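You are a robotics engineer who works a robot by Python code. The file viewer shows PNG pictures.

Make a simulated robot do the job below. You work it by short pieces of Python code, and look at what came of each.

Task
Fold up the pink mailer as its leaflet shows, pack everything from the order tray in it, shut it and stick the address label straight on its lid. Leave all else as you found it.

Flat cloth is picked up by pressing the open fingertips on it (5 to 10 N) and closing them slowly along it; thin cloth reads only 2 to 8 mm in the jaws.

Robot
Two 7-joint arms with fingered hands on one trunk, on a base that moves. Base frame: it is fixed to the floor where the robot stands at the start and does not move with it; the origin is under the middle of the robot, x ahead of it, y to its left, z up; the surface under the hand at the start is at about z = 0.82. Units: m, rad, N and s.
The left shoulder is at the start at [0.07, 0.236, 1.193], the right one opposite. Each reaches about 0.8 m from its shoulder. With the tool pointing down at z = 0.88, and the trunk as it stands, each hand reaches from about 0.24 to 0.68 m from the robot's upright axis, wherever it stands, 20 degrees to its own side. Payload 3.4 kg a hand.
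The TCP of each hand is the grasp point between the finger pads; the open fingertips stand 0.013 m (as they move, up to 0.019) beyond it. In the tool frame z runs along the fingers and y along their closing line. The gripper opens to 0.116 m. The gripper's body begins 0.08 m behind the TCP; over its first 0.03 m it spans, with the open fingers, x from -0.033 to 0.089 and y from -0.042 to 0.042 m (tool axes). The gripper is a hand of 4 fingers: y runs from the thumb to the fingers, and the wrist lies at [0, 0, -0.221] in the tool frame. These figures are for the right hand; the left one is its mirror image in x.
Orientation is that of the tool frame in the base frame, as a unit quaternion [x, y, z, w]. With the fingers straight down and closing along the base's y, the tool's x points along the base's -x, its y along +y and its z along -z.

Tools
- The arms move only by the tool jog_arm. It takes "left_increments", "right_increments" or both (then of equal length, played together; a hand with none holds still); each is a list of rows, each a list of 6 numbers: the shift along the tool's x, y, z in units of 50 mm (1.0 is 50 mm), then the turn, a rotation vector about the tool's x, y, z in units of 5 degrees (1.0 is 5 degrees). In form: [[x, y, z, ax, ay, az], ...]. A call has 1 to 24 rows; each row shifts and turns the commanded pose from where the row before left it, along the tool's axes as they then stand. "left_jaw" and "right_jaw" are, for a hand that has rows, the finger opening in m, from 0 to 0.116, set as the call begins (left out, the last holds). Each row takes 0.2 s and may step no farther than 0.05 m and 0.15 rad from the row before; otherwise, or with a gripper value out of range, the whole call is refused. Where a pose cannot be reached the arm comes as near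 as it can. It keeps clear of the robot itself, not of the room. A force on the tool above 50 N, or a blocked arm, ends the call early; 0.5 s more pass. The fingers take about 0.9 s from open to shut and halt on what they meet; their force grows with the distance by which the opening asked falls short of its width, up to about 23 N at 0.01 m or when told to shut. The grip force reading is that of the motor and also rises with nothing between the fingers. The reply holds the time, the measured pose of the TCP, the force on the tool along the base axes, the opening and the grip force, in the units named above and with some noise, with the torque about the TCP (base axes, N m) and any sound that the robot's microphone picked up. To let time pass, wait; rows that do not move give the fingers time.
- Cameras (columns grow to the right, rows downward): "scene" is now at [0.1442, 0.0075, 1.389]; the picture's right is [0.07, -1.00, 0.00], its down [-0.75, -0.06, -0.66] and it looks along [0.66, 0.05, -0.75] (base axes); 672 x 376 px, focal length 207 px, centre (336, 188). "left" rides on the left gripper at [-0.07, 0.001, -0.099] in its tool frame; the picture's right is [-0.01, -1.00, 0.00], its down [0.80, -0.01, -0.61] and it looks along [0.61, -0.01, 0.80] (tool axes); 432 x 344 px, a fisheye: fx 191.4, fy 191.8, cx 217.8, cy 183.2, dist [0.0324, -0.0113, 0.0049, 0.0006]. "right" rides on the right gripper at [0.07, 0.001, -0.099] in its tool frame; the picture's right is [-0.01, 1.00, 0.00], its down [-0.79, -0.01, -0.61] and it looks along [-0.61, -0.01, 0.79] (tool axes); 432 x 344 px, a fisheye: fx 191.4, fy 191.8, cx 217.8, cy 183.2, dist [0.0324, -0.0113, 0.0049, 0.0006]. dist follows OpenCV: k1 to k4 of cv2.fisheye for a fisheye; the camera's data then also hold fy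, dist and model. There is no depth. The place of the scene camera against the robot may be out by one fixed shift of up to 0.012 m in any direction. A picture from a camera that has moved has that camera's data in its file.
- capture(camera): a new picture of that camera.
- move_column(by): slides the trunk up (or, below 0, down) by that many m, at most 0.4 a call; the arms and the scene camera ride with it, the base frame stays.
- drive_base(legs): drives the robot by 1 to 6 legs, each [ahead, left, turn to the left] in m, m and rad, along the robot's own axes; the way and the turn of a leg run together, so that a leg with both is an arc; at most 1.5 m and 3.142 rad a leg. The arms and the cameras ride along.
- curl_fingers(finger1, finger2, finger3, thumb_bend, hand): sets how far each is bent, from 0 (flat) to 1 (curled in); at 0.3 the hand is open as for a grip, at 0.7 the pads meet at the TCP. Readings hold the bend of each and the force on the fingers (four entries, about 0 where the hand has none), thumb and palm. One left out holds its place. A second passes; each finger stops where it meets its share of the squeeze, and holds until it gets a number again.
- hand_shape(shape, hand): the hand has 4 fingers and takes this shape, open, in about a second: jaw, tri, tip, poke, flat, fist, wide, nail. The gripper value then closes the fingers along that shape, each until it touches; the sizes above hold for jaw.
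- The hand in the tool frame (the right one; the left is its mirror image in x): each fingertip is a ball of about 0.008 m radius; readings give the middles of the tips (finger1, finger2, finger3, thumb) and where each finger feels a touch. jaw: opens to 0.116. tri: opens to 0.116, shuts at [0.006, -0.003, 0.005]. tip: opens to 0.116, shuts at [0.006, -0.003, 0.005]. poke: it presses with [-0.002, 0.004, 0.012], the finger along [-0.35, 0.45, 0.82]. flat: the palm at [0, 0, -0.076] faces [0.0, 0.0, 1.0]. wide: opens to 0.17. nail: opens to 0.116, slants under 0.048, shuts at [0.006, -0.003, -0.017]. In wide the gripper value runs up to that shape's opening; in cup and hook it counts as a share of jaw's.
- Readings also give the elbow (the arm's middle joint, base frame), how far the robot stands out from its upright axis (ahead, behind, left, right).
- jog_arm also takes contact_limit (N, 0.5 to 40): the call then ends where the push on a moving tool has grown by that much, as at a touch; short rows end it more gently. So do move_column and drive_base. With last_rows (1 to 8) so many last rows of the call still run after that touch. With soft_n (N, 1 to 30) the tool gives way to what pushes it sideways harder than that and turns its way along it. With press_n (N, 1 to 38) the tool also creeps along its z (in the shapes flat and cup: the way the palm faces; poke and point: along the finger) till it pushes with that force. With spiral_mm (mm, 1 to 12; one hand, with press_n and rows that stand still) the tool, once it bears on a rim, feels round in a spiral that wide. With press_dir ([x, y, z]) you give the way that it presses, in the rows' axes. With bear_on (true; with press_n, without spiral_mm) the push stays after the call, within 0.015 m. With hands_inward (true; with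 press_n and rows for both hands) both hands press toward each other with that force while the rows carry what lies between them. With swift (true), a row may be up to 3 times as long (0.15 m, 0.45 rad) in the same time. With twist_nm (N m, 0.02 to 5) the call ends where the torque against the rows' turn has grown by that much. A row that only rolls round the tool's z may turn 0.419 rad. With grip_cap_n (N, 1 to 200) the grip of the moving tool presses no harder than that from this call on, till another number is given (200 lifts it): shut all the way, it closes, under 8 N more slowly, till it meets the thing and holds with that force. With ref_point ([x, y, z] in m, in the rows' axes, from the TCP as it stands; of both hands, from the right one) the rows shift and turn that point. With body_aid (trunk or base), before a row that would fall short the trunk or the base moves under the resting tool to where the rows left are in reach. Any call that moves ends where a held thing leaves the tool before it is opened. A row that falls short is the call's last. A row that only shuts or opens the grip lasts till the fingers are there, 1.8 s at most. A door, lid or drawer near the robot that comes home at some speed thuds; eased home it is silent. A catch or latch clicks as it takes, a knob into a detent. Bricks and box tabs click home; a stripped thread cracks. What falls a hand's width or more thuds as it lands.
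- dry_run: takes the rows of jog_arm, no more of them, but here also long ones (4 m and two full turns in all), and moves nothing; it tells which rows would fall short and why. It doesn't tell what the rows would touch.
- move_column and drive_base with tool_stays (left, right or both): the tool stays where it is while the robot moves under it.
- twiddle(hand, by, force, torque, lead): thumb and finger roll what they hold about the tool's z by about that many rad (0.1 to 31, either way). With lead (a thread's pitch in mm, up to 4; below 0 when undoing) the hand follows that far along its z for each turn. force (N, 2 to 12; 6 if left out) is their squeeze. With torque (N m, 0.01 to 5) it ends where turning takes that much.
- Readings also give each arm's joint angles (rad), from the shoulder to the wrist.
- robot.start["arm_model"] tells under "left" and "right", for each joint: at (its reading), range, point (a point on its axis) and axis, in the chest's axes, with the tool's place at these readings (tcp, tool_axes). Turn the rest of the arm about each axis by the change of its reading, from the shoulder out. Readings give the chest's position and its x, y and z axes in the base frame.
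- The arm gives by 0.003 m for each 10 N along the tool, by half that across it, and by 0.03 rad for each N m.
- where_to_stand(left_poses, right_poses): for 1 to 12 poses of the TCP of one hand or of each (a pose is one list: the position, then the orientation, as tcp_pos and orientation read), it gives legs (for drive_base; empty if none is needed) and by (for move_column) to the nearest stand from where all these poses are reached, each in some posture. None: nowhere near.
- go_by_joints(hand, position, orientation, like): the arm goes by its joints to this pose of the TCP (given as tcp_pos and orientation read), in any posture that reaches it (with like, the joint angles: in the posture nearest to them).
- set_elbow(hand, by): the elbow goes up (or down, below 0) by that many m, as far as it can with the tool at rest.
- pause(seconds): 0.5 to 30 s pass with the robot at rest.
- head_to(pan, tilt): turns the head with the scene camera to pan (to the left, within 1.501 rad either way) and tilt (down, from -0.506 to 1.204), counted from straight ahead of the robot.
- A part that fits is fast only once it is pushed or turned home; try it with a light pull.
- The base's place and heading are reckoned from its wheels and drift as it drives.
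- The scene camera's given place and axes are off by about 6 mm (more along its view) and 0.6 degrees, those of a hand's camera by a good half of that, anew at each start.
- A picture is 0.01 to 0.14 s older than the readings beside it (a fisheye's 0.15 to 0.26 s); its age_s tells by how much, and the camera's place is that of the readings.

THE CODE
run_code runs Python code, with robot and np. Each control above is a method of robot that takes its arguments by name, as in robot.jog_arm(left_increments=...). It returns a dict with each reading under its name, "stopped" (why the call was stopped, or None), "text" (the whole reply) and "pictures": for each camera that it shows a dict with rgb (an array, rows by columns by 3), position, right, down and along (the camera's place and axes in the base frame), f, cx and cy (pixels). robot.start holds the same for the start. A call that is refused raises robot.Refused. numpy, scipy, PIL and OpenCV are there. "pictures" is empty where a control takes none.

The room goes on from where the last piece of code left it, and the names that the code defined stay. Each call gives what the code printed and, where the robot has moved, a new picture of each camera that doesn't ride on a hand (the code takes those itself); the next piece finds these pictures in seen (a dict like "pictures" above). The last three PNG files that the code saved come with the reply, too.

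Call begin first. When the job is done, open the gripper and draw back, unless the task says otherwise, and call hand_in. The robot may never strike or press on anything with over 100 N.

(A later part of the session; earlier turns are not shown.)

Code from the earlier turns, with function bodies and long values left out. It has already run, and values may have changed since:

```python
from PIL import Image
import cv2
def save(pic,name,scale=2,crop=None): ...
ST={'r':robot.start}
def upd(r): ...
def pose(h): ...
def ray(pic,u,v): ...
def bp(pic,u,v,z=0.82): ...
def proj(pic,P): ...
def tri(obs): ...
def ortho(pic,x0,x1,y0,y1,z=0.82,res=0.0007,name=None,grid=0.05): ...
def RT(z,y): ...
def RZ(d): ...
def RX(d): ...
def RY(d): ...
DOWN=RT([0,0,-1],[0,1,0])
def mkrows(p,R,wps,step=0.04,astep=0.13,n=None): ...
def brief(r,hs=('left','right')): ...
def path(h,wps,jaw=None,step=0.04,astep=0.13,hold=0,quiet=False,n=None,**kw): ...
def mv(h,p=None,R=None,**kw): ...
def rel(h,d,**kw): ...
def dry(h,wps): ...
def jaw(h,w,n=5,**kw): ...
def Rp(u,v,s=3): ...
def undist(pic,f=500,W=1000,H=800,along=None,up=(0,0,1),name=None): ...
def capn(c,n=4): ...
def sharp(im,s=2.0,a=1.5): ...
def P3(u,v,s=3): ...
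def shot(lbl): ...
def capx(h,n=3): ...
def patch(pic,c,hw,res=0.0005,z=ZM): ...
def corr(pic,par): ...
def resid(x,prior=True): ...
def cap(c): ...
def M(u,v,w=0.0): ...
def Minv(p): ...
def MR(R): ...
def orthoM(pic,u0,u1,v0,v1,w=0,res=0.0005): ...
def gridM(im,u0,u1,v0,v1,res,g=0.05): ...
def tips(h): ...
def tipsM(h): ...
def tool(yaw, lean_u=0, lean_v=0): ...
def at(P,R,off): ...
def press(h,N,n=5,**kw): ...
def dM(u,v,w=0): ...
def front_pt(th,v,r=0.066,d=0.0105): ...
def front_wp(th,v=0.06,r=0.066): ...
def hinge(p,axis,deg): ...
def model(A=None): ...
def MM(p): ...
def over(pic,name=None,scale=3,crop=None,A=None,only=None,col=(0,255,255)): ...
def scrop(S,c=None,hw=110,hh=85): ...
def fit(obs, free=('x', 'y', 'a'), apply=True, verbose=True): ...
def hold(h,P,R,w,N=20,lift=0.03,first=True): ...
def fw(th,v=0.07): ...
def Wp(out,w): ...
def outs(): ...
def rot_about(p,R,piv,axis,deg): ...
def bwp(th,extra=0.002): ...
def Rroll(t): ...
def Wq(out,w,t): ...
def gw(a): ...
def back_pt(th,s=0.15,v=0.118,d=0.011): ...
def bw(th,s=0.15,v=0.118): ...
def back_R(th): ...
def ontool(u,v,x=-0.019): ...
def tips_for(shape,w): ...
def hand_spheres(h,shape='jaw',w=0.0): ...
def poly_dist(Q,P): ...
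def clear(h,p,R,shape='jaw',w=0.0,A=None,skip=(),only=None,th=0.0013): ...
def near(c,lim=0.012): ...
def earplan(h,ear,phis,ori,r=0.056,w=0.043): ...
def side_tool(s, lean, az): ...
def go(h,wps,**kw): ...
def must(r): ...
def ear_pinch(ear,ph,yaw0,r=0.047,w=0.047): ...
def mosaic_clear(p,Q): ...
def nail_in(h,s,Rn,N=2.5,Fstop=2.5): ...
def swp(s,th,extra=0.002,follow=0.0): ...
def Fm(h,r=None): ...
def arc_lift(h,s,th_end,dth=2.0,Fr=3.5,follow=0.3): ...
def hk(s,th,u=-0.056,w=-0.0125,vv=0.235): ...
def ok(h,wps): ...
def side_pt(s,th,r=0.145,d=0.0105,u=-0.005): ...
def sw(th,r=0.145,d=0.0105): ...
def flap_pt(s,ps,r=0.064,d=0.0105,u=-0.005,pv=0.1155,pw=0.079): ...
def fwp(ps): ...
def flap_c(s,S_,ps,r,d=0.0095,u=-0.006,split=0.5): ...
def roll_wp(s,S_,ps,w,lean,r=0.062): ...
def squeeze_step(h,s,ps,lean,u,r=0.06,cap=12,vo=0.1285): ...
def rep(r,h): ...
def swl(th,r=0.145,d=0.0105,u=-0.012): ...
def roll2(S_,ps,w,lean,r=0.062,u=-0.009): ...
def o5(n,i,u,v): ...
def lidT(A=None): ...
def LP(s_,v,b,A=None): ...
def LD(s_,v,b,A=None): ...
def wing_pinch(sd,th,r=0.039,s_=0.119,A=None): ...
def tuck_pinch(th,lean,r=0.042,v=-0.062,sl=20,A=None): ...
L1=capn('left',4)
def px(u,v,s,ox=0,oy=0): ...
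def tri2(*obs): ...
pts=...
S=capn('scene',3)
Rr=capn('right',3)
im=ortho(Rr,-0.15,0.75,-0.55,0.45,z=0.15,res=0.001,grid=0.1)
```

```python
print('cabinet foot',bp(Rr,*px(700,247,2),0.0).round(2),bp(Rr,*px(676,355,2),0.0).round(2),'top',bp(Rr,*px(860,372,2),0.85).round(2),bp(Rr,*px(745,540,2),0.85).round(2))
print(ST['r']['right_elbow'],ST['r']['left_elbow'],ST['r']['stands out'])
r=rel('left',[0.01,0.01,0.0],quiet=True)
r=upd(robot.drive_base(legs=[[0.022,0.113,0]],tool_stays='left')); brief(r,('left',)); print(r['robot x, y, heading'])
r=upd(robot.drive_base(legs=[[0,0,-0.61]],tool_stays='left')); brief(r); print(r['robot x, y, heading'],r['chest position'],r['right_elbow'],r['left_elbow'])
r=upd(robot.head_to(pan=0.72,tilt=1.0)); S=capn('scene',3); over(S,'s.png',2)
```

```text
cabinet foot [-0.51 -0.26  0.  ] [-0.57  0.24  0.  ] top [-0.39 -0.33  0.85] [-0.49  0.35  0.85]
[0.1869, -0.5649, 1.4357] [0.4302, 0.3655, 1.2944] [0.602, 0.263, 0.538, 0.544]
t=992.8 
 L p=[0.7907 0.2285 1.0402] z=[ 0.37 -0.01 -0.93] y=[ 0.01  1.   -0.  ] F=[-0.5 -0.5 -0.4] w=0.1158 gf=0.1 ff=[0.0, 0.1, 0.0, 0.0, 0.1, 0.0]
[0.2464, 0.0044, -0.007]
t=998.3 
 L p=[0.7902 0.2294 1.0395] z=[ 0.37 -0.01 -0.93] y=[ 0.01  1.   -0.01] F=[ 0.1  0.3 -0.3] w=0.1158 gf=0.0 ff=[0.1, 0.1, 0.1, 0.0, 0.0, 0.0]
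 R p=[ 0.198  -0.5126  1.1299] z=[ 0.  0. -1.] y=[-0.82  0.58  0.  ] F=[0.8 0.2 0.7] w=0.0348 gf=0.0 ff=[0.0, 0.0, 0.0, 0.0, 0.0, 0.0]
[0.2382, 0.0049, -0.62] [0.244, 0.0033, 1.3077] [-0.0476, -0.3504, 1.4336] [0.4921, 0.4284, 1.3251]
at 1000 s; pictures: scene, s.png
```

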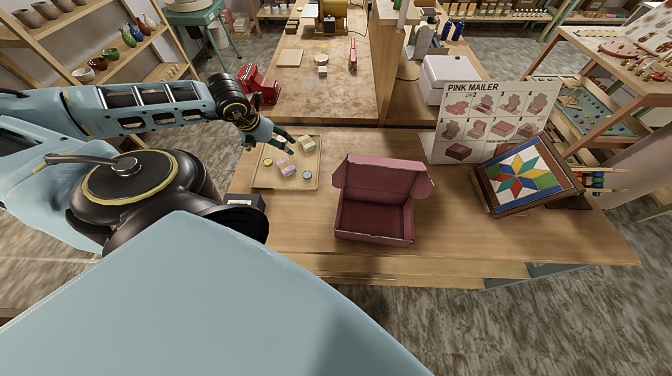

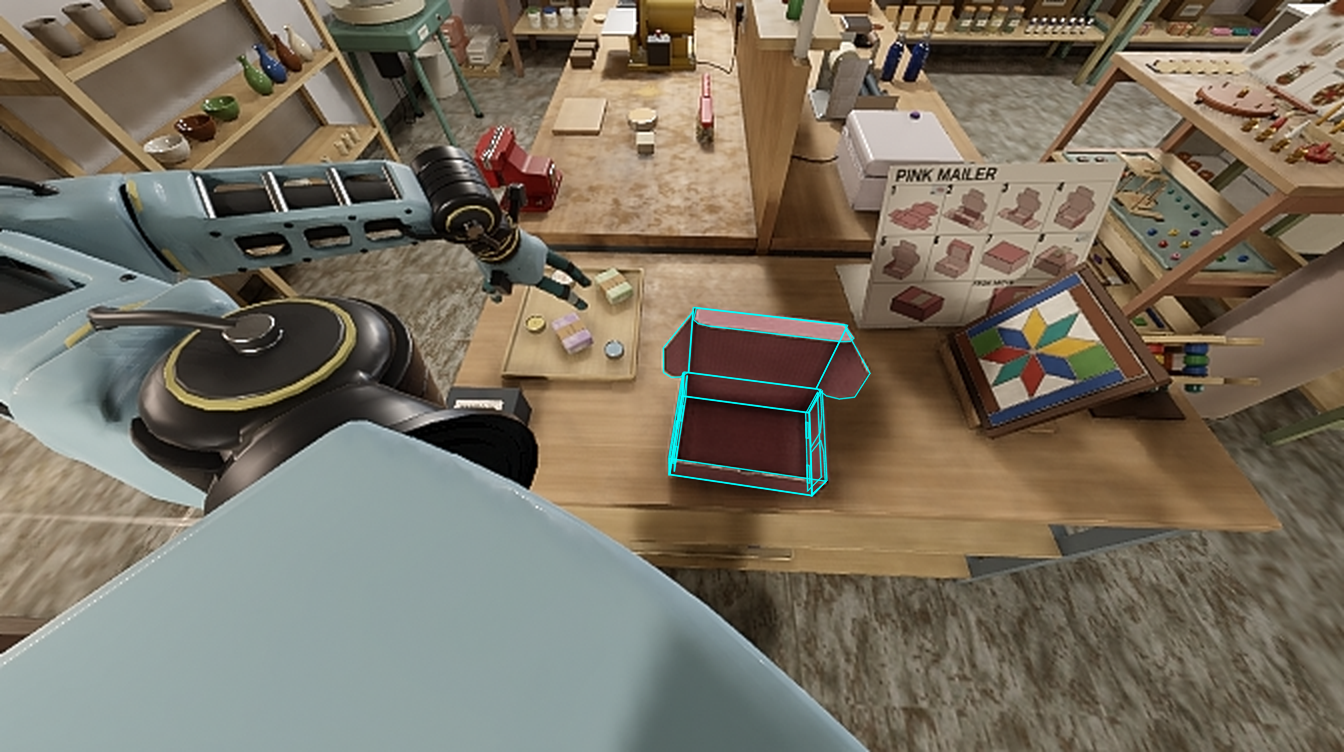

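```python
r=go('left',[(np.array([0.88,0.225,0.975]),RY(-22)*DOWN)],quiet=True); rep(r,'left')
r=upd(robot.move_column(by=-0.11,tool_stays='left')); brief(r); print(r['chest position'],r['left_elbow'],r['left_joint angles'])
L2=capn('left',4); save(L2,'l.png',2)
ortho(L2,0.79,1.07,0.09,0.37,z=0.843,res=0.0003,name='o.png',grid=0.02)
ortho(L1,0.79,1.07,0.09,0.37,z=0.843,res=0.0003,name='o1.png',grid=0.02);
```

```text
[0.1947 0.3407 0.1534] F [0.7 0.1 0. ] w 0.1158 [0.0, 0.0, 0.1, 0.1, 0.1, 0.0] tips v,w [0.407  0.4043 0.2743 0.2751] [0.1562 0.1422 0.141  0.1551] 
t=1003.1 
 L p=[0.8806 0.2236 0.9753] z=[ 0.38  0.   -0.93] y=[-0.  1.  0.] F=[ 0.2  0.3 -0.8] w=0.1158 gf=0.1 ff=[0.1, 0.0, 0.1, 0.1, 0.0, 0.0]
 R p=[ 0.1982 -0.5139  1.0206] z=[-0.  0. -1.] y=[-0.82  0.57  0.  ] F=[-0.5  0.7 -0.8] w=0.0348 gf=0.0 ff=[0.0, 0.1, 0.0, 0.1, 0.0, 0.0]
[0.2448, 0.0026, 1.1989] [0.5525, 0.4069, 1.2008] [1.513, 1.855, -1.581, 1.979, -1.857, 1.227, -0.778]
at 1003 s; pictures: scene, l.png, o.png, o1.png
```

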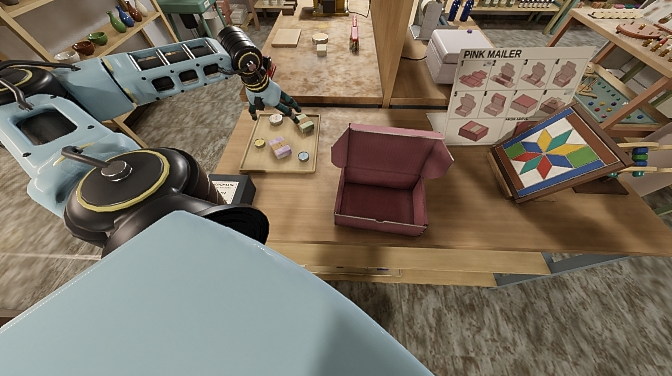

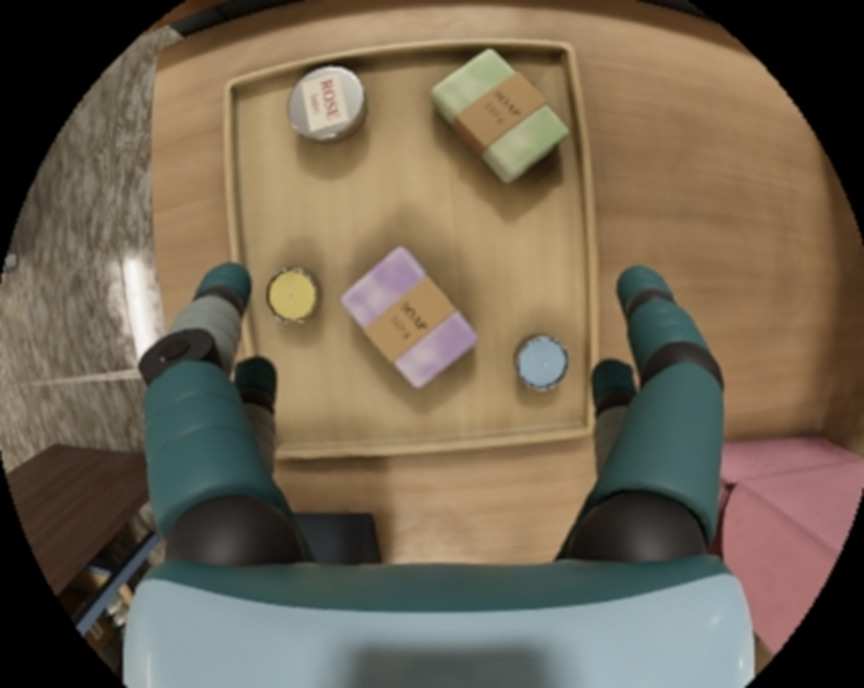

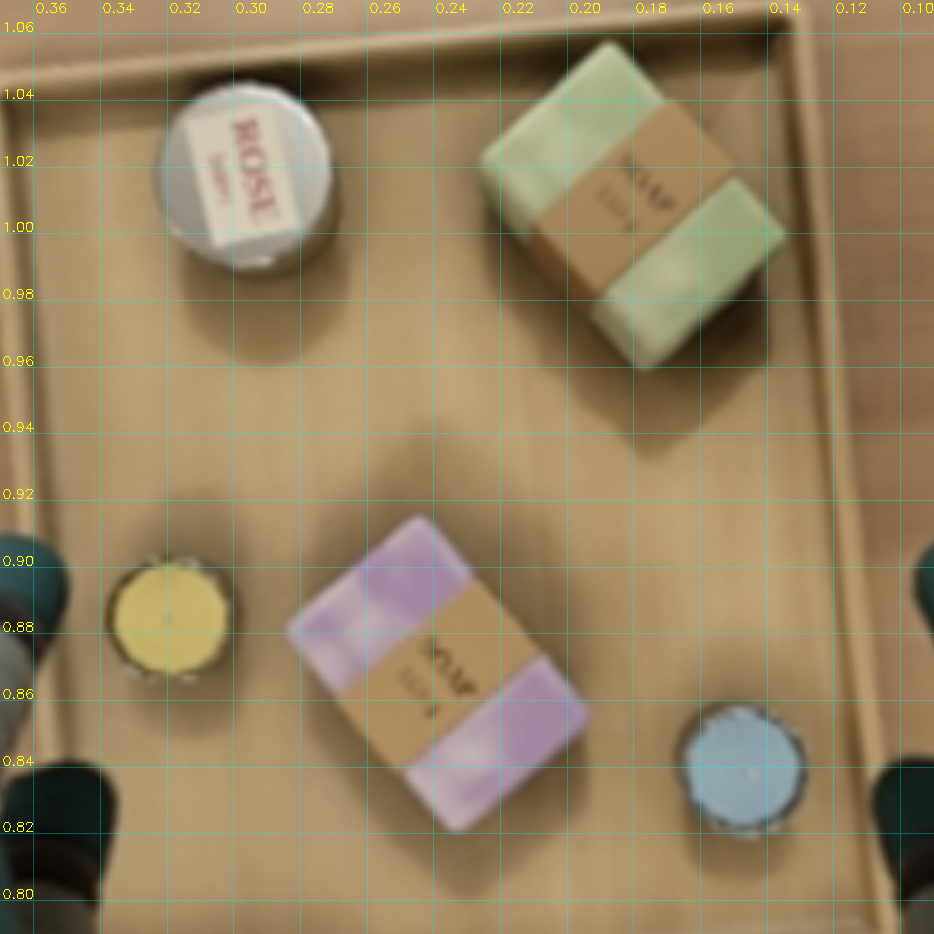

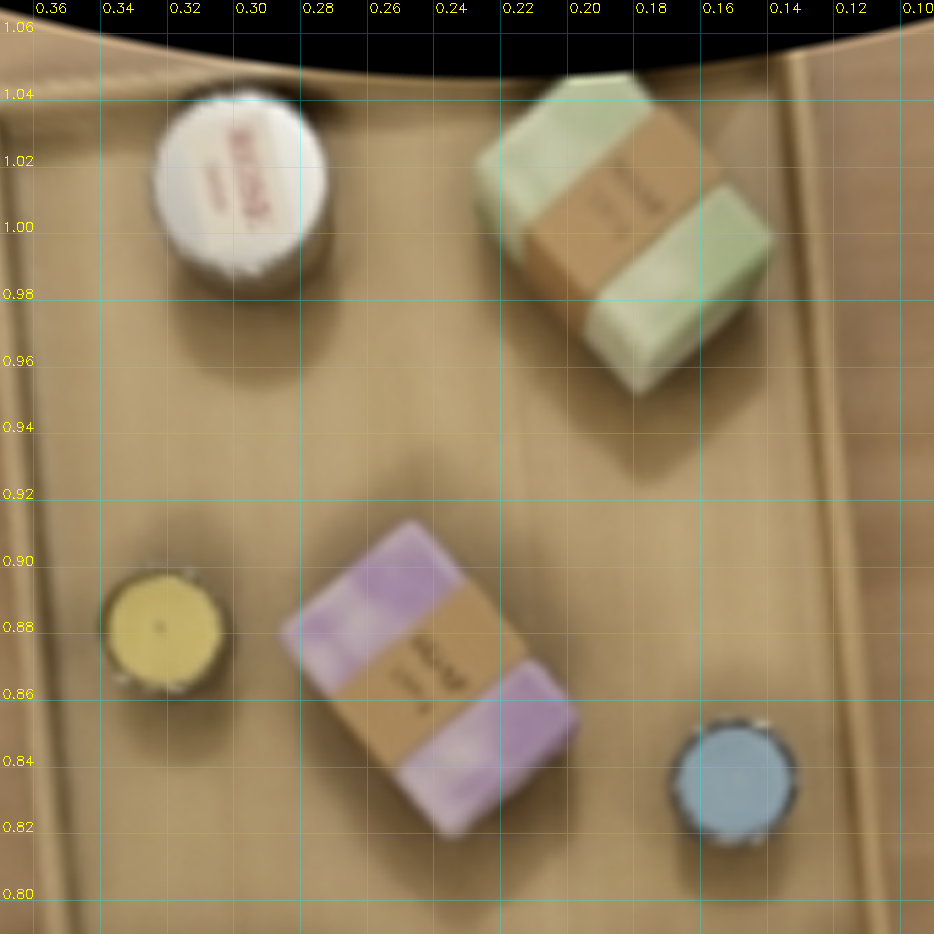

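```python
def Qp(yaw,lean): return RZ(yaw)*RY(-lean)*DOWN
def ax(yaw): return np.array([np.cos(np.radians(yaw)),np.sin(np.radians(yaw)),0.])
def look_ortho(h,c,z,name='o.png',half=0.07,marks=(),n=3):
    pic=capn(h,n); res=0.0002
    im=ortho(pic,c[0]-half,c[0]+half,c[1]-half,c[1]+half,z=z,res=res,grid=0.02)
    for (q,rad,col) in marks:
        cv2.circle(im,(int((c[1]+half-q[1])/res),int((c[0]+half-q[0])/res)),max(2,int(rad/res)),col,1)
    Image.fromarray(im).save(name); return pic
def tipmarks(p,Q,w): return [(p+Q.apply([sx*0.019,sy*(w/2+0.008),0.005]),0.008,(255,0,0)) for sx in (1,-1) for sy in (1,-1)]+[(p+Q.apply([0,0,0.005]),0.001,(255,0,0))]
def soap_path(v):
    Q=tool(0,15,0)
    return [(M(-0.06,v,0.118),Q),(M(-0.035,v,0.10),Q),(M(-0.022,v,0.07),Q),(M(0.0,v,0.045),Q),(M(0.020,v,0.033),Q),(M(0.020,v,0.021),Q)]
for v in (-0.046,0.046):
    for p,Q in soap_path(v): print(Minv(p).round(3),list(clear('left',p,Q,'jaw',0.06).items())[:3])
h='left'
cP=np.array([0.8685,0.2385,0.0]); yP=40.5
Q=Qp(yP,15); p=cP-0.0093*ax(yP)+[0,0,0.843]
r=go(h,[(p+[0,0,0.055],Q)],jaw=0.07,quiet=True,hold=3); rep(r,h)
look_ortho(h,cP,0.844,marks=tipmarks(p,Q,0.07));
```

```text
[-0.06  -0.046  0.118] [('F', (0.0211, 'tip')), ('iR', (0.0315, 'tip')), ('tuck', (0.0356, 'cam'))]
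[-0.035 -0.046  0.1  ] [('iR', (0.0199, 'tip')), ('F', (0.0209, 'tip')), ('tuck', (0.0259, 'cam'))]
[-0.022 -0.046  0.07 ] [('iR', (0.0084, 'dist')), ('SR', (0.0156, 'dist')), ('eFR', (0.0157, 'dist'))]
[ 0.    -0.046  0.045] [('iR', (0.0, 'dist')), ('eFR', (0.0068, 'dist')), ('SR', (0.008, 'dist'))]
[ 0.02  -0.046  0.033] [('iR', (0.0, 'dist')), ('lid', (0.0034, 'cam')), ('eFR', (0.0066, 'dist'))]
[ 0.02  -0.046  0.021] [('iR', (0.0, 'dist')), ('base', (0.002, 'tip')), ('lid', (0.0025, 'cam'))]
[-0.06   0.046  0.118] [('F', (0.0211, 'tip')), ('iL', (0.0315, 'tip')), ('tuck', (0.0356, 'cam'))]
[-0.035  0.046  0.1  ] [('iL', (0.0199, 'tip')), ('F', (0.0209, 'tip')), ('tuck', (0.0259, 'cam'))]
[-0.022  0.046  0.07 ] [('iL', (0.0084, 'dist')), ('SL', (0.0156, 'dist')), ('eFL', (0.0157, 'dist'))]
[-0.     0.046  0.045] [('iL', (0.0, 'dist')), ('eFL', (0.0068, 'dist')), ('SL', (0.008, 'dist'))]
[0.02  0.046 0.033] [('iL', (0.0, 'dist')), ('lid', (0.0034, 'cam')), ('eFL', (0.0066, 'dist'))]
[0.02  0.046 0.021] [('iL', (0.0, 'dist')), ('base', (0.002, 'tip')), ('lid', (0.0025, 'cam'))]
[0.1737 0.3488 0.0758] F [ 1.2  0.3 -0.7] w 0.0696 [0.0, 0.0, 0.1, 0.0, 0.0, 0.0] tips v,w [0.3929 0.3686 0.3064 0.3315] [0.077  0.0651 0.0657 0.0761]
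at 1005 s; pictures: scene, o.png
```

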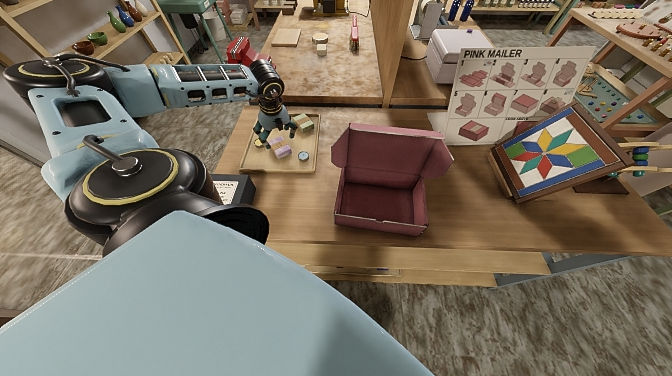

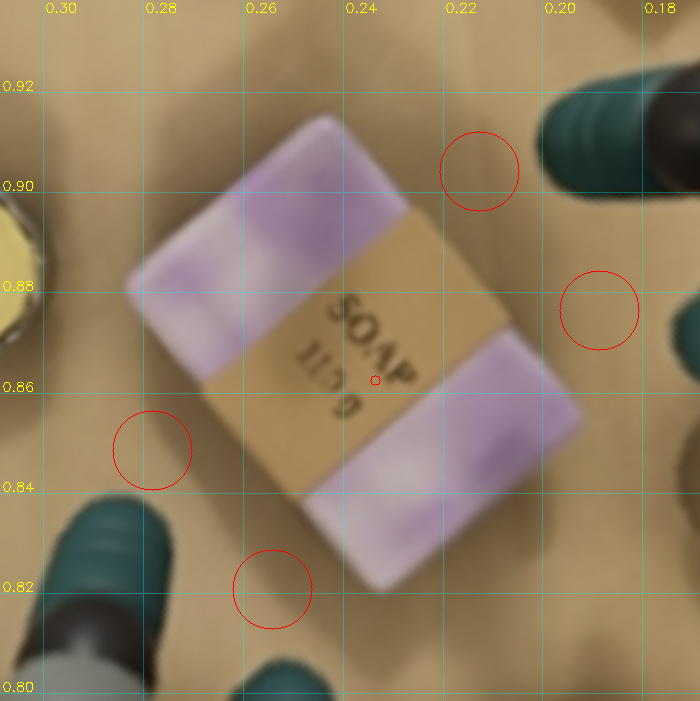

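```python
h='left'
r=mv(h,p+[0,0,0.012],Q,quiet=True,step=0.012,contact_limit=3); rep(r,h)
assert not r['stopped']
r=mv(h,p+[0,0,-0.008],Q,quiet=True,step=0.003,contact_limit=1.5); print(pose(h)[0],tips(h)[:,2].round(4),r['stopped'])
zt=pose(h)[0][2]
r=mv(h,np.r_[p[:2],zt+0.002],Q,quiet=True,hold=1)
r=jaw(h,0.03,n=6,grip_cap_n=14); print(r['left_touch'],tips(h)[:,2].round(4))
pg,Qg=pose(h)
r=rel(h,[0,0,0.03],quiet=True,step=0.008,hold=3); rep(r,h); print(r['left_mean force'])
L=capn('left',2); save(L,'l.png',2)
```

```text
[0.1763 0.3473 0.034 ] F [ 0.5 -0.7  0.6] w 0.0696 [0.1, 0.0, 0.0, 0.1, 0.0, 0.0] tips v,w [0.3914 0.3671 0.3049 0.33  ] [0.0353 0.0238 0.0237 0.0338] 
t=1009.6 STOPPED: stopped in row 6 (left hand): the force on the tool changed by as much as was asked; the commanded pose now lies on the row's line, as far along as the tool got 
 L p=[0.8629 0.2317 0.8451] z=[ 0.19  0.17 -0.97] y=[-0.65  0.76  0.  ] F=[ 0.4 -0.5 -0.2] w=0.0698 gf=0.0 ff=[0.0, 0.0, 0.1, 0.1, 0.0, 0.0]
  >> left joints allow a turn about the tool's z of: [2.967, -2.793]
  >> stopped in row 6 (left hand): the force on the tool changed by as much as was asked; the commanded pose now lies on the row's line, as far along as the tool got
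[0.8629 0.2317 0.8451] [0.8463 0.8345 0.8348 0.8453] stopped in row 6 (left hand): the force on the tool changed by as much as was asked; the commanded pose now lies on the row's line, as far along as the tool got
t=1012.1 
 L p=[0.8607 0.2334 0.846 ] z=[ 0.2   0.16 -0.97] y=[-0.65  0.76 -0.  ] F=[ 0.1 -0.1 -0.1] w=0.0481 gf=13.7 ff=[13.4, 13.3, 12.6, 0.1, 14.0, 0.1]
  >> left joints allow a turn about the tool's z of: [2.967, -2.793]
[[-0.0191, 0.028, 0.0049], [0.018, 0.0275, 0.0051], [0.0196, -0.0262, 0.0056], [-0.0174, -0.0259, 0.0043]] [0.8457 0.8365 0.8364 0.8472]
[0.1746 0.3488 0.0564] F [-0.5 -1.  -0.9] w 0.0481 [13.4, 13.3, 12.6, 0.0, 14.0, 0.0] tips v,w [0.3859 0.3611 0.3147 0.338 ] [0.0561 0.0469 0.0468 0.0576] 
[-0.31, 0.21, -0.65]
at 1014 s; pictures: scene, l.png
```

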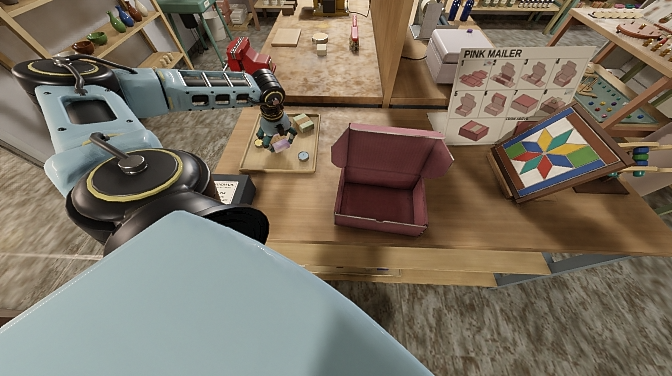

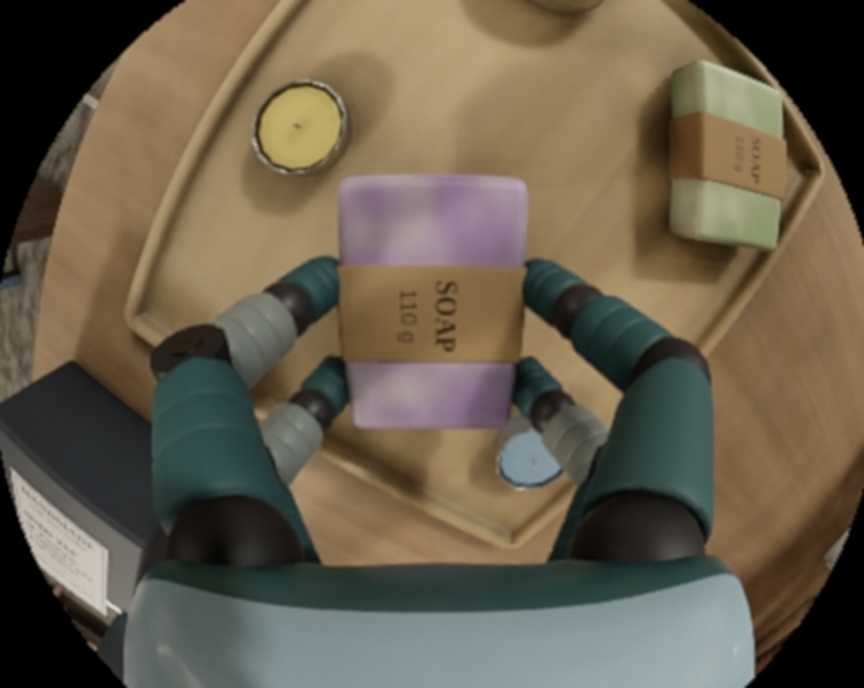

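```python
h='left'
r=upd(robot.move_column(by=0.175)); print(r['chest position'],pose(h)[0],r['stopped'])
def carry_wps(Q,v,w=0.125,u=-0.06):
    return [(np.array([0.77,0.19,1.0]),None),(np.array([0.655,0.125,0.965]),Q),(M(u-0.005,0.12,w+0.01),Q),(M(u,v,w),Q)]
Q=tool(0,15,0)
wps=carry_wps(Q,-0.042); wps[0]=(wps[0][0],Qp(20,15))
pp=pose(h)[0]
for (a,Qa),(b,Qb) in zip(wps[:-1],wps[1:]):
    print(min(list(clear(h,a+(b-a)*t,Qb,'jaw',0.053).items())[0][::-1] for t in np.linspace(0,1,6)))
r=go(h,wps,quiet=True,step=0.025,hold=3); rep(r,h); print(r['left_elbow'])
L=capn('left',3); over(L,'l.png',3)
```

```text
[0.2446, 0.003, 1.3743] [0.8607 0.2327 1.0522] None
((0.0491, 'dist'), 'wL')
((0.0381, 'tip'), 'F')
((0.0281, 'tip'), 'F')
[-0.0612 -0.0405  0.1227] F [ 0.   0.  -1.8] w 0.0482 [13.1, 13.1, 12.8, 0.0, 13.5, 0.1] tips v,w [-0.0078 -0.0082 -0.0716 -0.0719] [0.1226 0.1132 0.1129 0.1239] 
[0.6804, 0.1207, 1.25]
at 1023 s; pictures: scene, l.png
```

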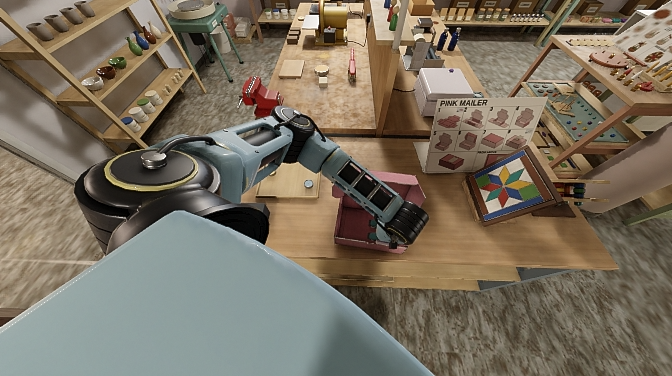

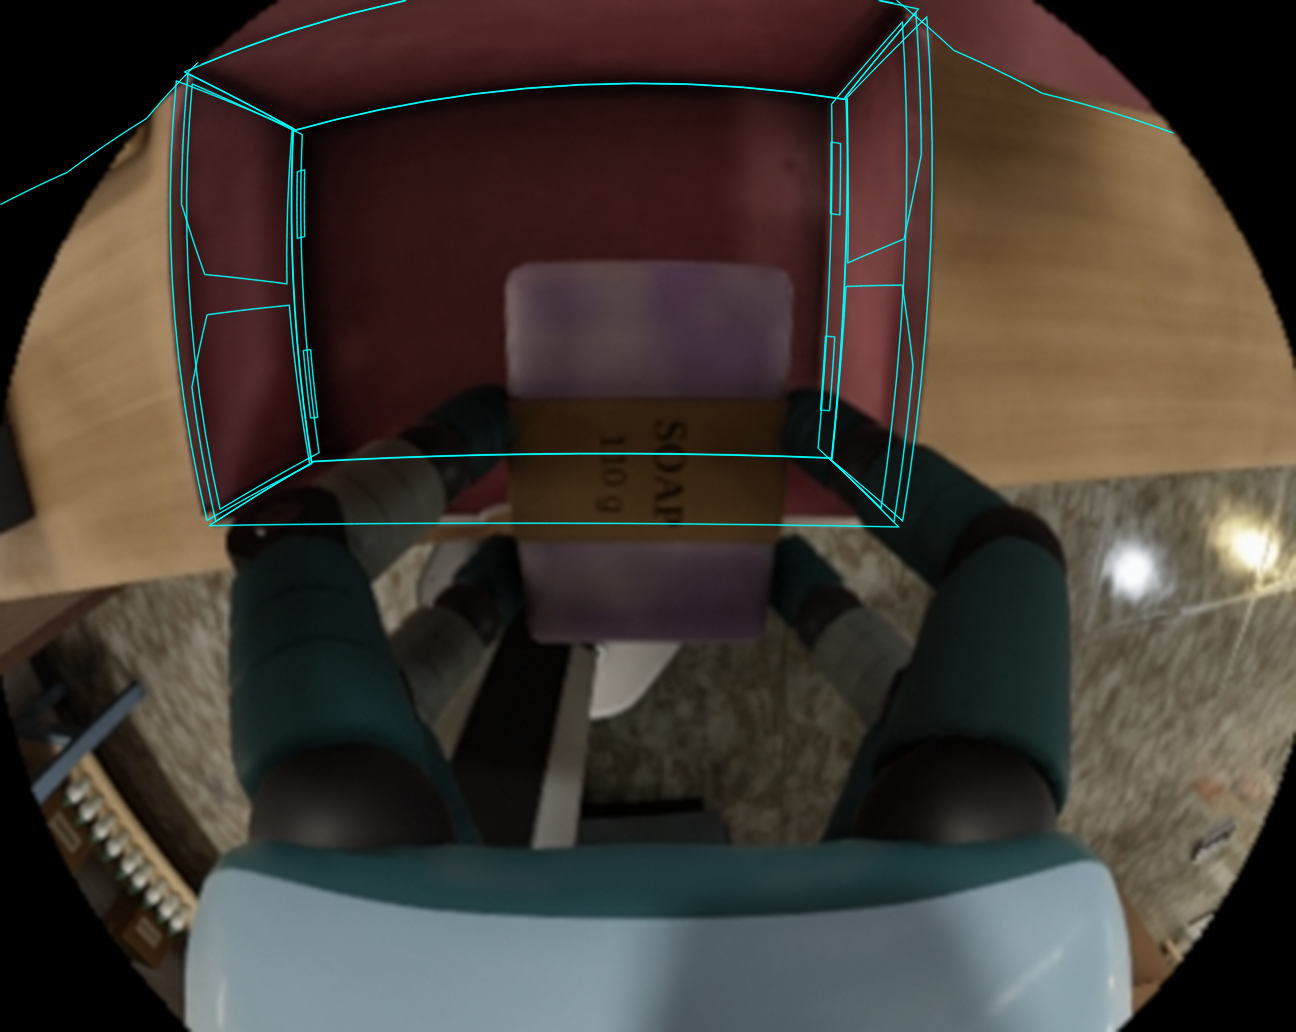

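```python
def forearm_clear(h):
    p,R=pose(h); wr=p+R.apply([0,0,-0.221]); el=np.array(ST['r'][h+'_elbow']); Pm=np.array([Minv(wr+(el-wr)*t) for t in np.linspace(0,1,15)])
    md=model(); return round(float(min(poly_dist(Pm,md[n]).min() for n in ('tuck','lid','wL','wR'))),3)
def soap_path(v):
    Q=tool(0,15,0)
    return [(M(-0.035,v,0.108),Q),(M(-0.022,v,0.085),Q),(M(0.0,v,0.055),Q),(M(0.018,v,0.036),Q)]
def set_down(h,p,Q,w_open):
    r=mv(h,p,Q,quiet=True,step=0.003,contact_limit=1.5); rep(r,h)
    r=jaw(h,w_open,n=5); return r
h='left'
for wp in soap_path(-0.042):
    r=go(h,[wp],quiet=True,step=0.012,hold=1); rep(r,h); print('  forearm axis to lid parts',forearm_clear(h))
    assert forearm_clear(h)>0.052 and np.linalg.norm(Fm(h))<5
r=set_down(h,M(0.018,-0.042,0.018),Q,0.061)
L=capn('left',2); over(L,'l.png',2)
```

```text
[-0.0355 -0.0438  0.1075] F [-0.2 -0.2 -1.2] w 0.0482 [13.1, 13.1, 12.7, 0.1, 13.5, 0.0] tips v,w [-0.0112 -0.0116 -0.075  -0.0753] [0.1075 0.0981 0.0976 0.1086] 
  forearm axis to lid parts 0.137
[-0.0211 -0.0407  0.086 ] F [ 0.7  0.4 -1.2] w 0.0482 [13.1, 13.2, 12.7, 0.0, 13.4, 0.0] tips v,w [-0.008  -0.0085 -0.0719 -0.0721] [0.086  0.0766 0.0761 0.0871] 
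  forearm axis to lid parts 0.117
[ 0.0007 -0.0415  0.0533] F [-1.3 -0.2 -0.6] w 0.0482 [13.1, 13.2, 12.7, 0.0, 13.5, 0.0] tips v,w [-0.0087 -0.0094 -0.0728 -0.0728] [0.0533 0.044  0.0434 0.0544] 
  forearm axis to lid parts 0.089
[ 0.0183 -0.0419  0.035 ] F [-0.1 -0.  -1.3] w 0.0481 [12.4, 13.3, 13.2, 0.1, 12.5, 0.0] tips v,w [-0.009  -0.0098 -0.0737 -0.0739] [0.035  0.0257 0.0255 0.0352] 
  forearm axis to lid parts 0.07
t=1029.3 STOPPED: stopped in row 6 (left hand): the force on the tool changed by as much as was asked; the commanded pose now lies on the row's line, as far along as the tool got 
 L p=[ 0.6895 -0.1513  0.8429] z=[ 0.26 -0.01 -0.97] y=[0.04 1.   0.  ] F=[-1.3  0.5 -0.5] w=0.0481 gf=14.1 ff=[12.7, 13.3, 13.2, 0.0, 12.7, 0.1]
  >> left joints allow a turn about the tool's z of: [3.665, -3.142]
  >> stopped in row 6 (left hand): the force on the tool changed by as much as was asked; the commanded pose now lies on the row's line, as far along as the tool got
[ 0.0175 -0.0415  0.0214] F [-1.3  0.5 -0.5] w 0.0481 [12.7, 13.3, 13.2, 0.0, 12.7, 0.1] tips v,w [-0.0095 -0.0092 -0.0726 -0.0738] [0.0218 0.012  0.0125 0.0217] stopped in row 6 (left hand): the force on the tool changed by as much as was asked; the commanded pose now lies on the row's line, as far along as the tool got
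   >> stopped in row 6 (left hand): the force on the tool changed by as much as was asked; the commanded pose now lies on the row's line, as far along as the tool got
t=1031.1 
 L p=[ 0.6893 -0.1512  0.8432] z=[ 0.26 -0.01 -0.97] y=[0.04 1.   0.  ] F=[-0.4 -0.3  0.5] w=0.0617 gf=0.1 ff=[0.0, 0.0, 0.0, 0.0, 0.0, 0.0]
  >> left joints allow a turn about the tool's z of: [3.665, -3.142]
at 1031 s; pictures: scene, l.png
```

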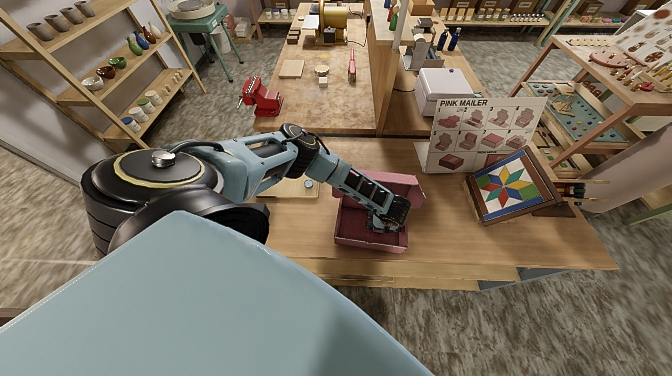

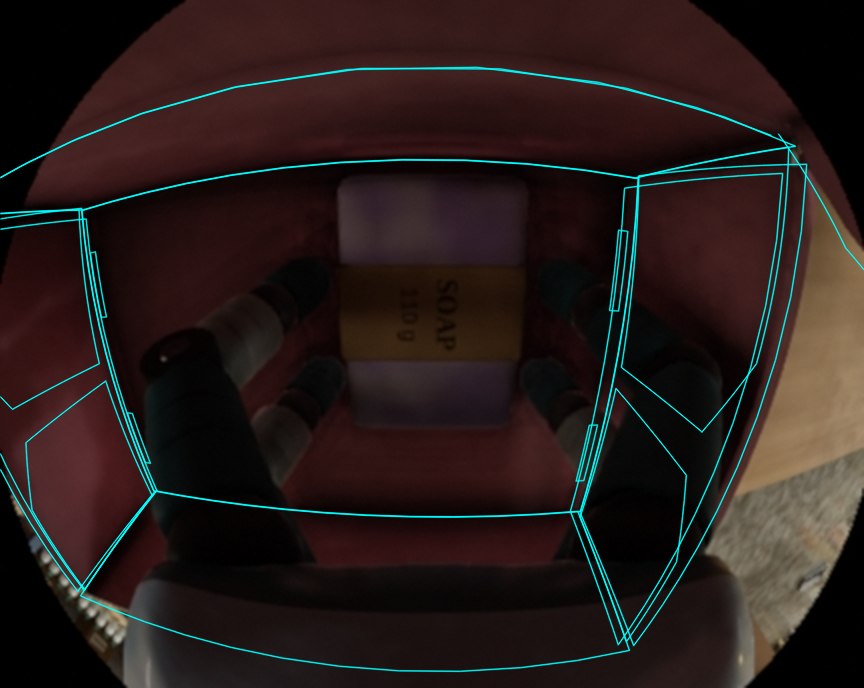

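```python
h='left'
def leave_box(v,Q,back=True):
    wps=(soap_path(v)[::-1] if back else [])+[(M(-0.06,v,0.125),Q),(M(-0.065,0.12,0.135),Q),(np.array([0.655,0.125,0.965]),Q)]
    r=go(h,wps[:4] if back else wps[:1],quiet=True,step=0.015); r=go(h,wps[4:] if back else wps[1:],quiet=True,step=0.03); return r
r=leave_box(-0.042,tool(0,15,0))
r=go(h,[(np.array([0.77,0.19,1.0]),Qp(20,15)),(np.array([0.88,0.20,1.07]),Qp(42,15))],quiet=True); rep(r,h)
r=upd(robot.move_column(by=-0.15)); print(r['chest position'],pose(h)[0],r['stopped'],r['left_elbow'])
cG=np.array([1.010,0.180,0.]); yG=42.2
Q=Qp(yG,15); p=cG-0.004*ax(yG)+[0,0,0.846]
r=go(h,[(p+[0,0,0.05],Q)],jaw=0.064,quiet=True,hold=3); rep(r,h)
pic=look_ortho(h,cG,0.850,marks=tipmarks(p,Q,0.064))
im=ortho(pic,cG[0]-.07,cG[0]+.07,cG[1]-.07,cG[1]+.07,z=0.835,res=0.0002,grid=0.02)
for (q,rad,col) in tipmarks(p,Q,0.064): cv2.circle(im,(int((cG[1]+.07-q[1])/.0002),int((cG[0]+.07-q[0])/.0002)),max(2,int(rad/.0002)),col,1)
Image.fromarray(im).save('o2.png'); save(pic,'l.png',2)
```

```text
[0.194  0.3164 0.248 ] F [0.8 0.1 0.1] w 0.0615 [0.1, 0.1, 0.0, 0.0, 0.1, 0.0] tips v,w [0.3585 0.3328 0.2772 0.3014] [0.2477 0.2381 0.2377 0.2482] 
[0.2461, 0.0023, 1.2187] [0.8789 0.2001 0.9209] None [0.6186, 0.3608, 1.2131]
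[0.3217 0.2981 0.0725] F [-0.8  0.2  0.3] w 0.0632 [0.0, 0.0, 0.0, 0.1, 0.0, 0.1] tips v,w [0.34   0.3141 0.2576 0.2825] [0.0722 0.0624 0.0633 0.0717]
at 1043 s; pictures: scene, o.png, o2.png, l.png
```

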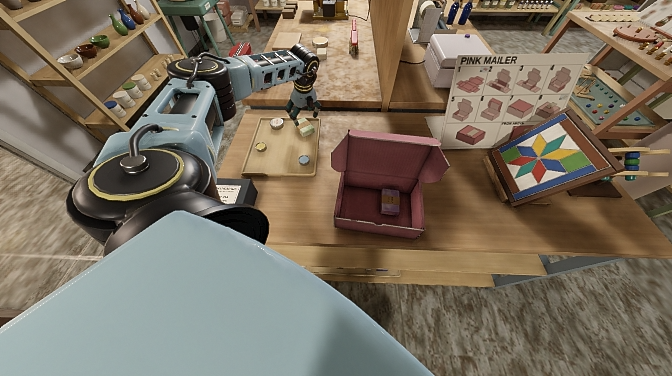

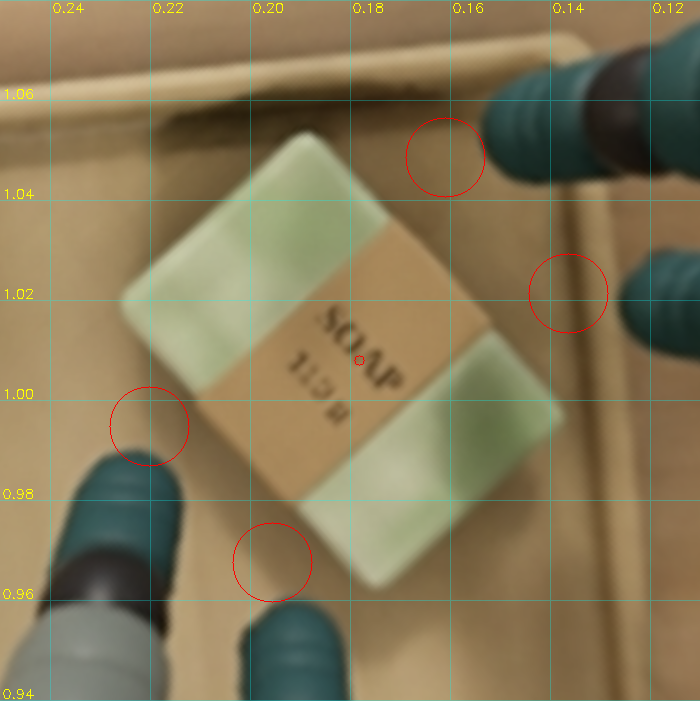

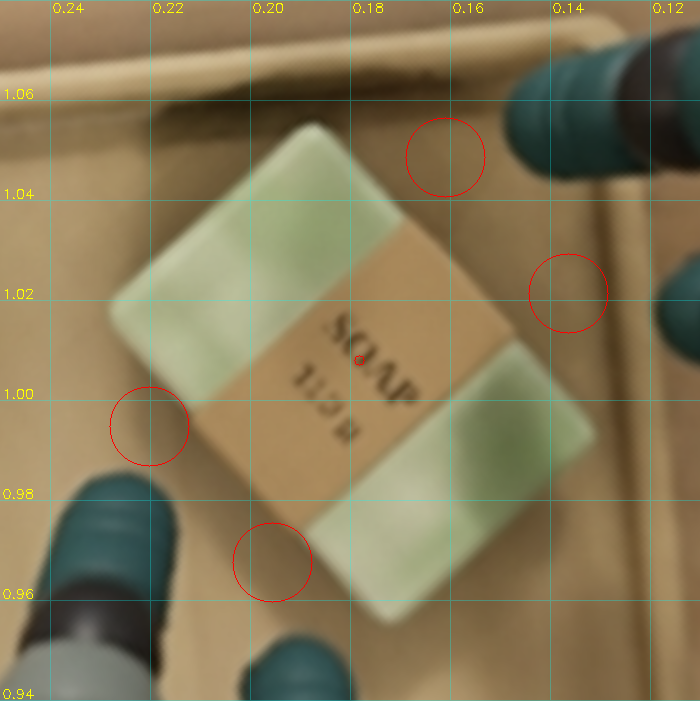

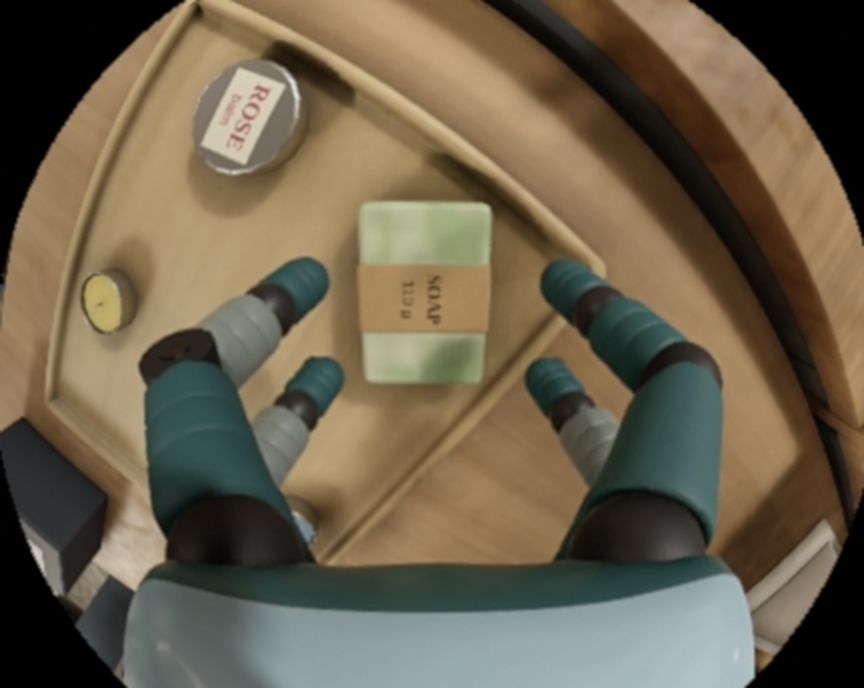

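```python
h='left'
cG=np.array([1.008,0.182,0.]); yG=41.7
Q=Qp(yG,15); p=cG-0.0058*ax(yG)+0.0008*ax(yG+90)+[0,0,0.847]
r=go(h,[(p+[0,0,0.03],Q)],jaw=0.061,quiet=True,hold=2); print(pose(h)[0]-p)
r=mv(h,p,Q,quiet=True,step=0.005,contact_limit=2); rep(r,h); print(pose(h)[0]-p)
assert pose(h)[0][2]<0.850
r=jaw(h,0.03,n=6,grip_cap_n=14); print(r['left_touch'],tips(h)[:,2].round(4))
r=rel(h,[-0.004,0.003,0.035],quiet=True,step=0.008,hold=3); rep(r,h); print(r['left_mean force'])
L=capn('left',2); save(L,'l.png',2)
```

```text
[ 0.0006 -0.0002  0.03  ]
[0.3202 0.2999 0.0262] F [ 0.5 -0.6  0.9] w 0.0605 [0.0, 0.0, 0.0, 0.1, 0.1, 0.0] tips v,w [0.3412 0.3161 0.2615 0.2852] [0.0262 0.0168 0.0165 0.0258] 
[0.0014 0.0001 0.0007]
t=1048.1 
 L p=[1.0046 0.1793 0.8479] z=[ 0.19  0.17 -0.97] y=[-0.67  0.74 -0.  ] F=[ 0.1 -0.5  0.1] w=0.0480 gf=14.1 ff=[13.4, 12.8, 11.6, 0.1, 14.5, 0.0]
  >> left joints allow a turn about the tool's z of: [2.618, -3.316]
[[-0.019, 0.0265, 0.0048], [0.0182, 0.0266, 0.0049], [0.0187, -0.0267, 0.005], [-0.0182, -0.0265, 0.0038]] [0.8475 0.8384 0.8381 0.8487]
[0.3151 0.3021 0.0612] F [ 0.1 -0.6 -1.6] w 0.048 [13.5, 12.9, 11.7, 0.0, 14.5, 0.0] tips v,w [0.339  0.3131 0.2673 0.2922] [0.0608 0.0517 0.0514 0.062 ] 
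[-0.46, -0.14, -0.79]
at 1050 s; pictures: scene, l.png
```

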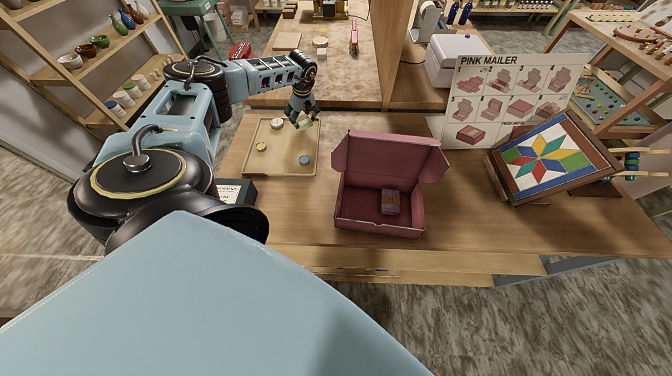

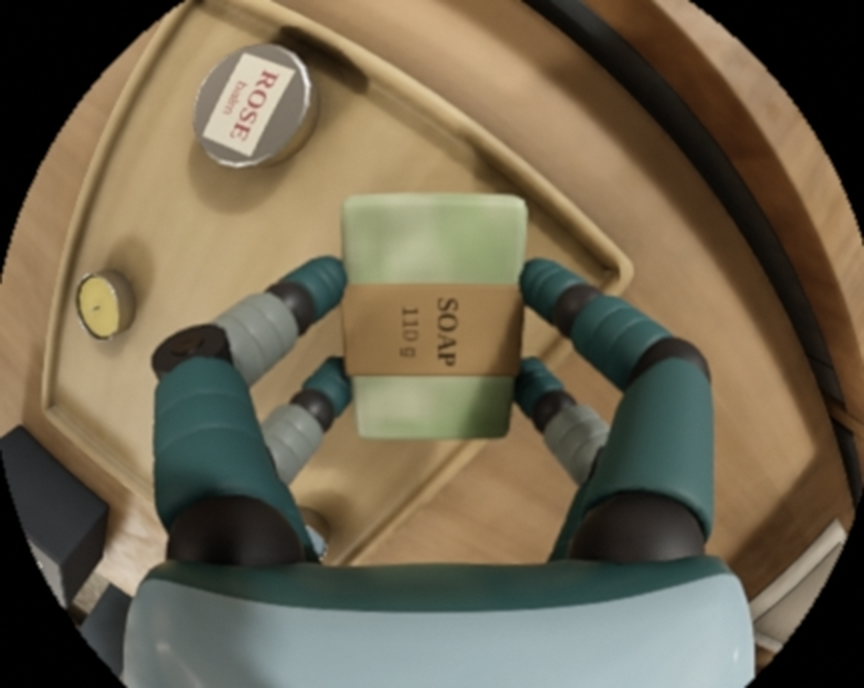

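```python
h='left'
r=go(h,[(np.array([0.93,0.20,0.90]),Qp(35,15))],quiet=True,step=0.025)
r=upd(robot.move_column(by=0.155)); print(r['chest position'],pose(h)[0],r['stopped'])
Q=tool(0,15,0); wps=carry_wps(Q,0.042); wps[0]=(wps[0][0],Qp(20,15))
r=go(h,wps,quiet=True,step=0.025,hold=3); rep(r,h); print(r['left_elbow'],forearm_clear(h))
L=capn('left',3); L['rgb']=np.clip(L['rgb']*1.5,0,255).astype(np.uint8); over(L,'l.png',3)
```

```text
[0.2458, 0.0011, 1.3725] [0.9301 0.2001 1.0555] None
[-0.0605  0.0414  0.1248] F [-0.3 -0.2 -0.4] w 0.048 [13.2, 12.8, 11.8, 0.0, 14.2, 0.1] tips v,w [0.0732 0.0737 0.0096 0.0095] [0.1252 0.1152 0.1151 0.1257] 
[0.6792, 0.2037, 1.2482] 0.162
at 1059 s; pictures: scene, l.png
```

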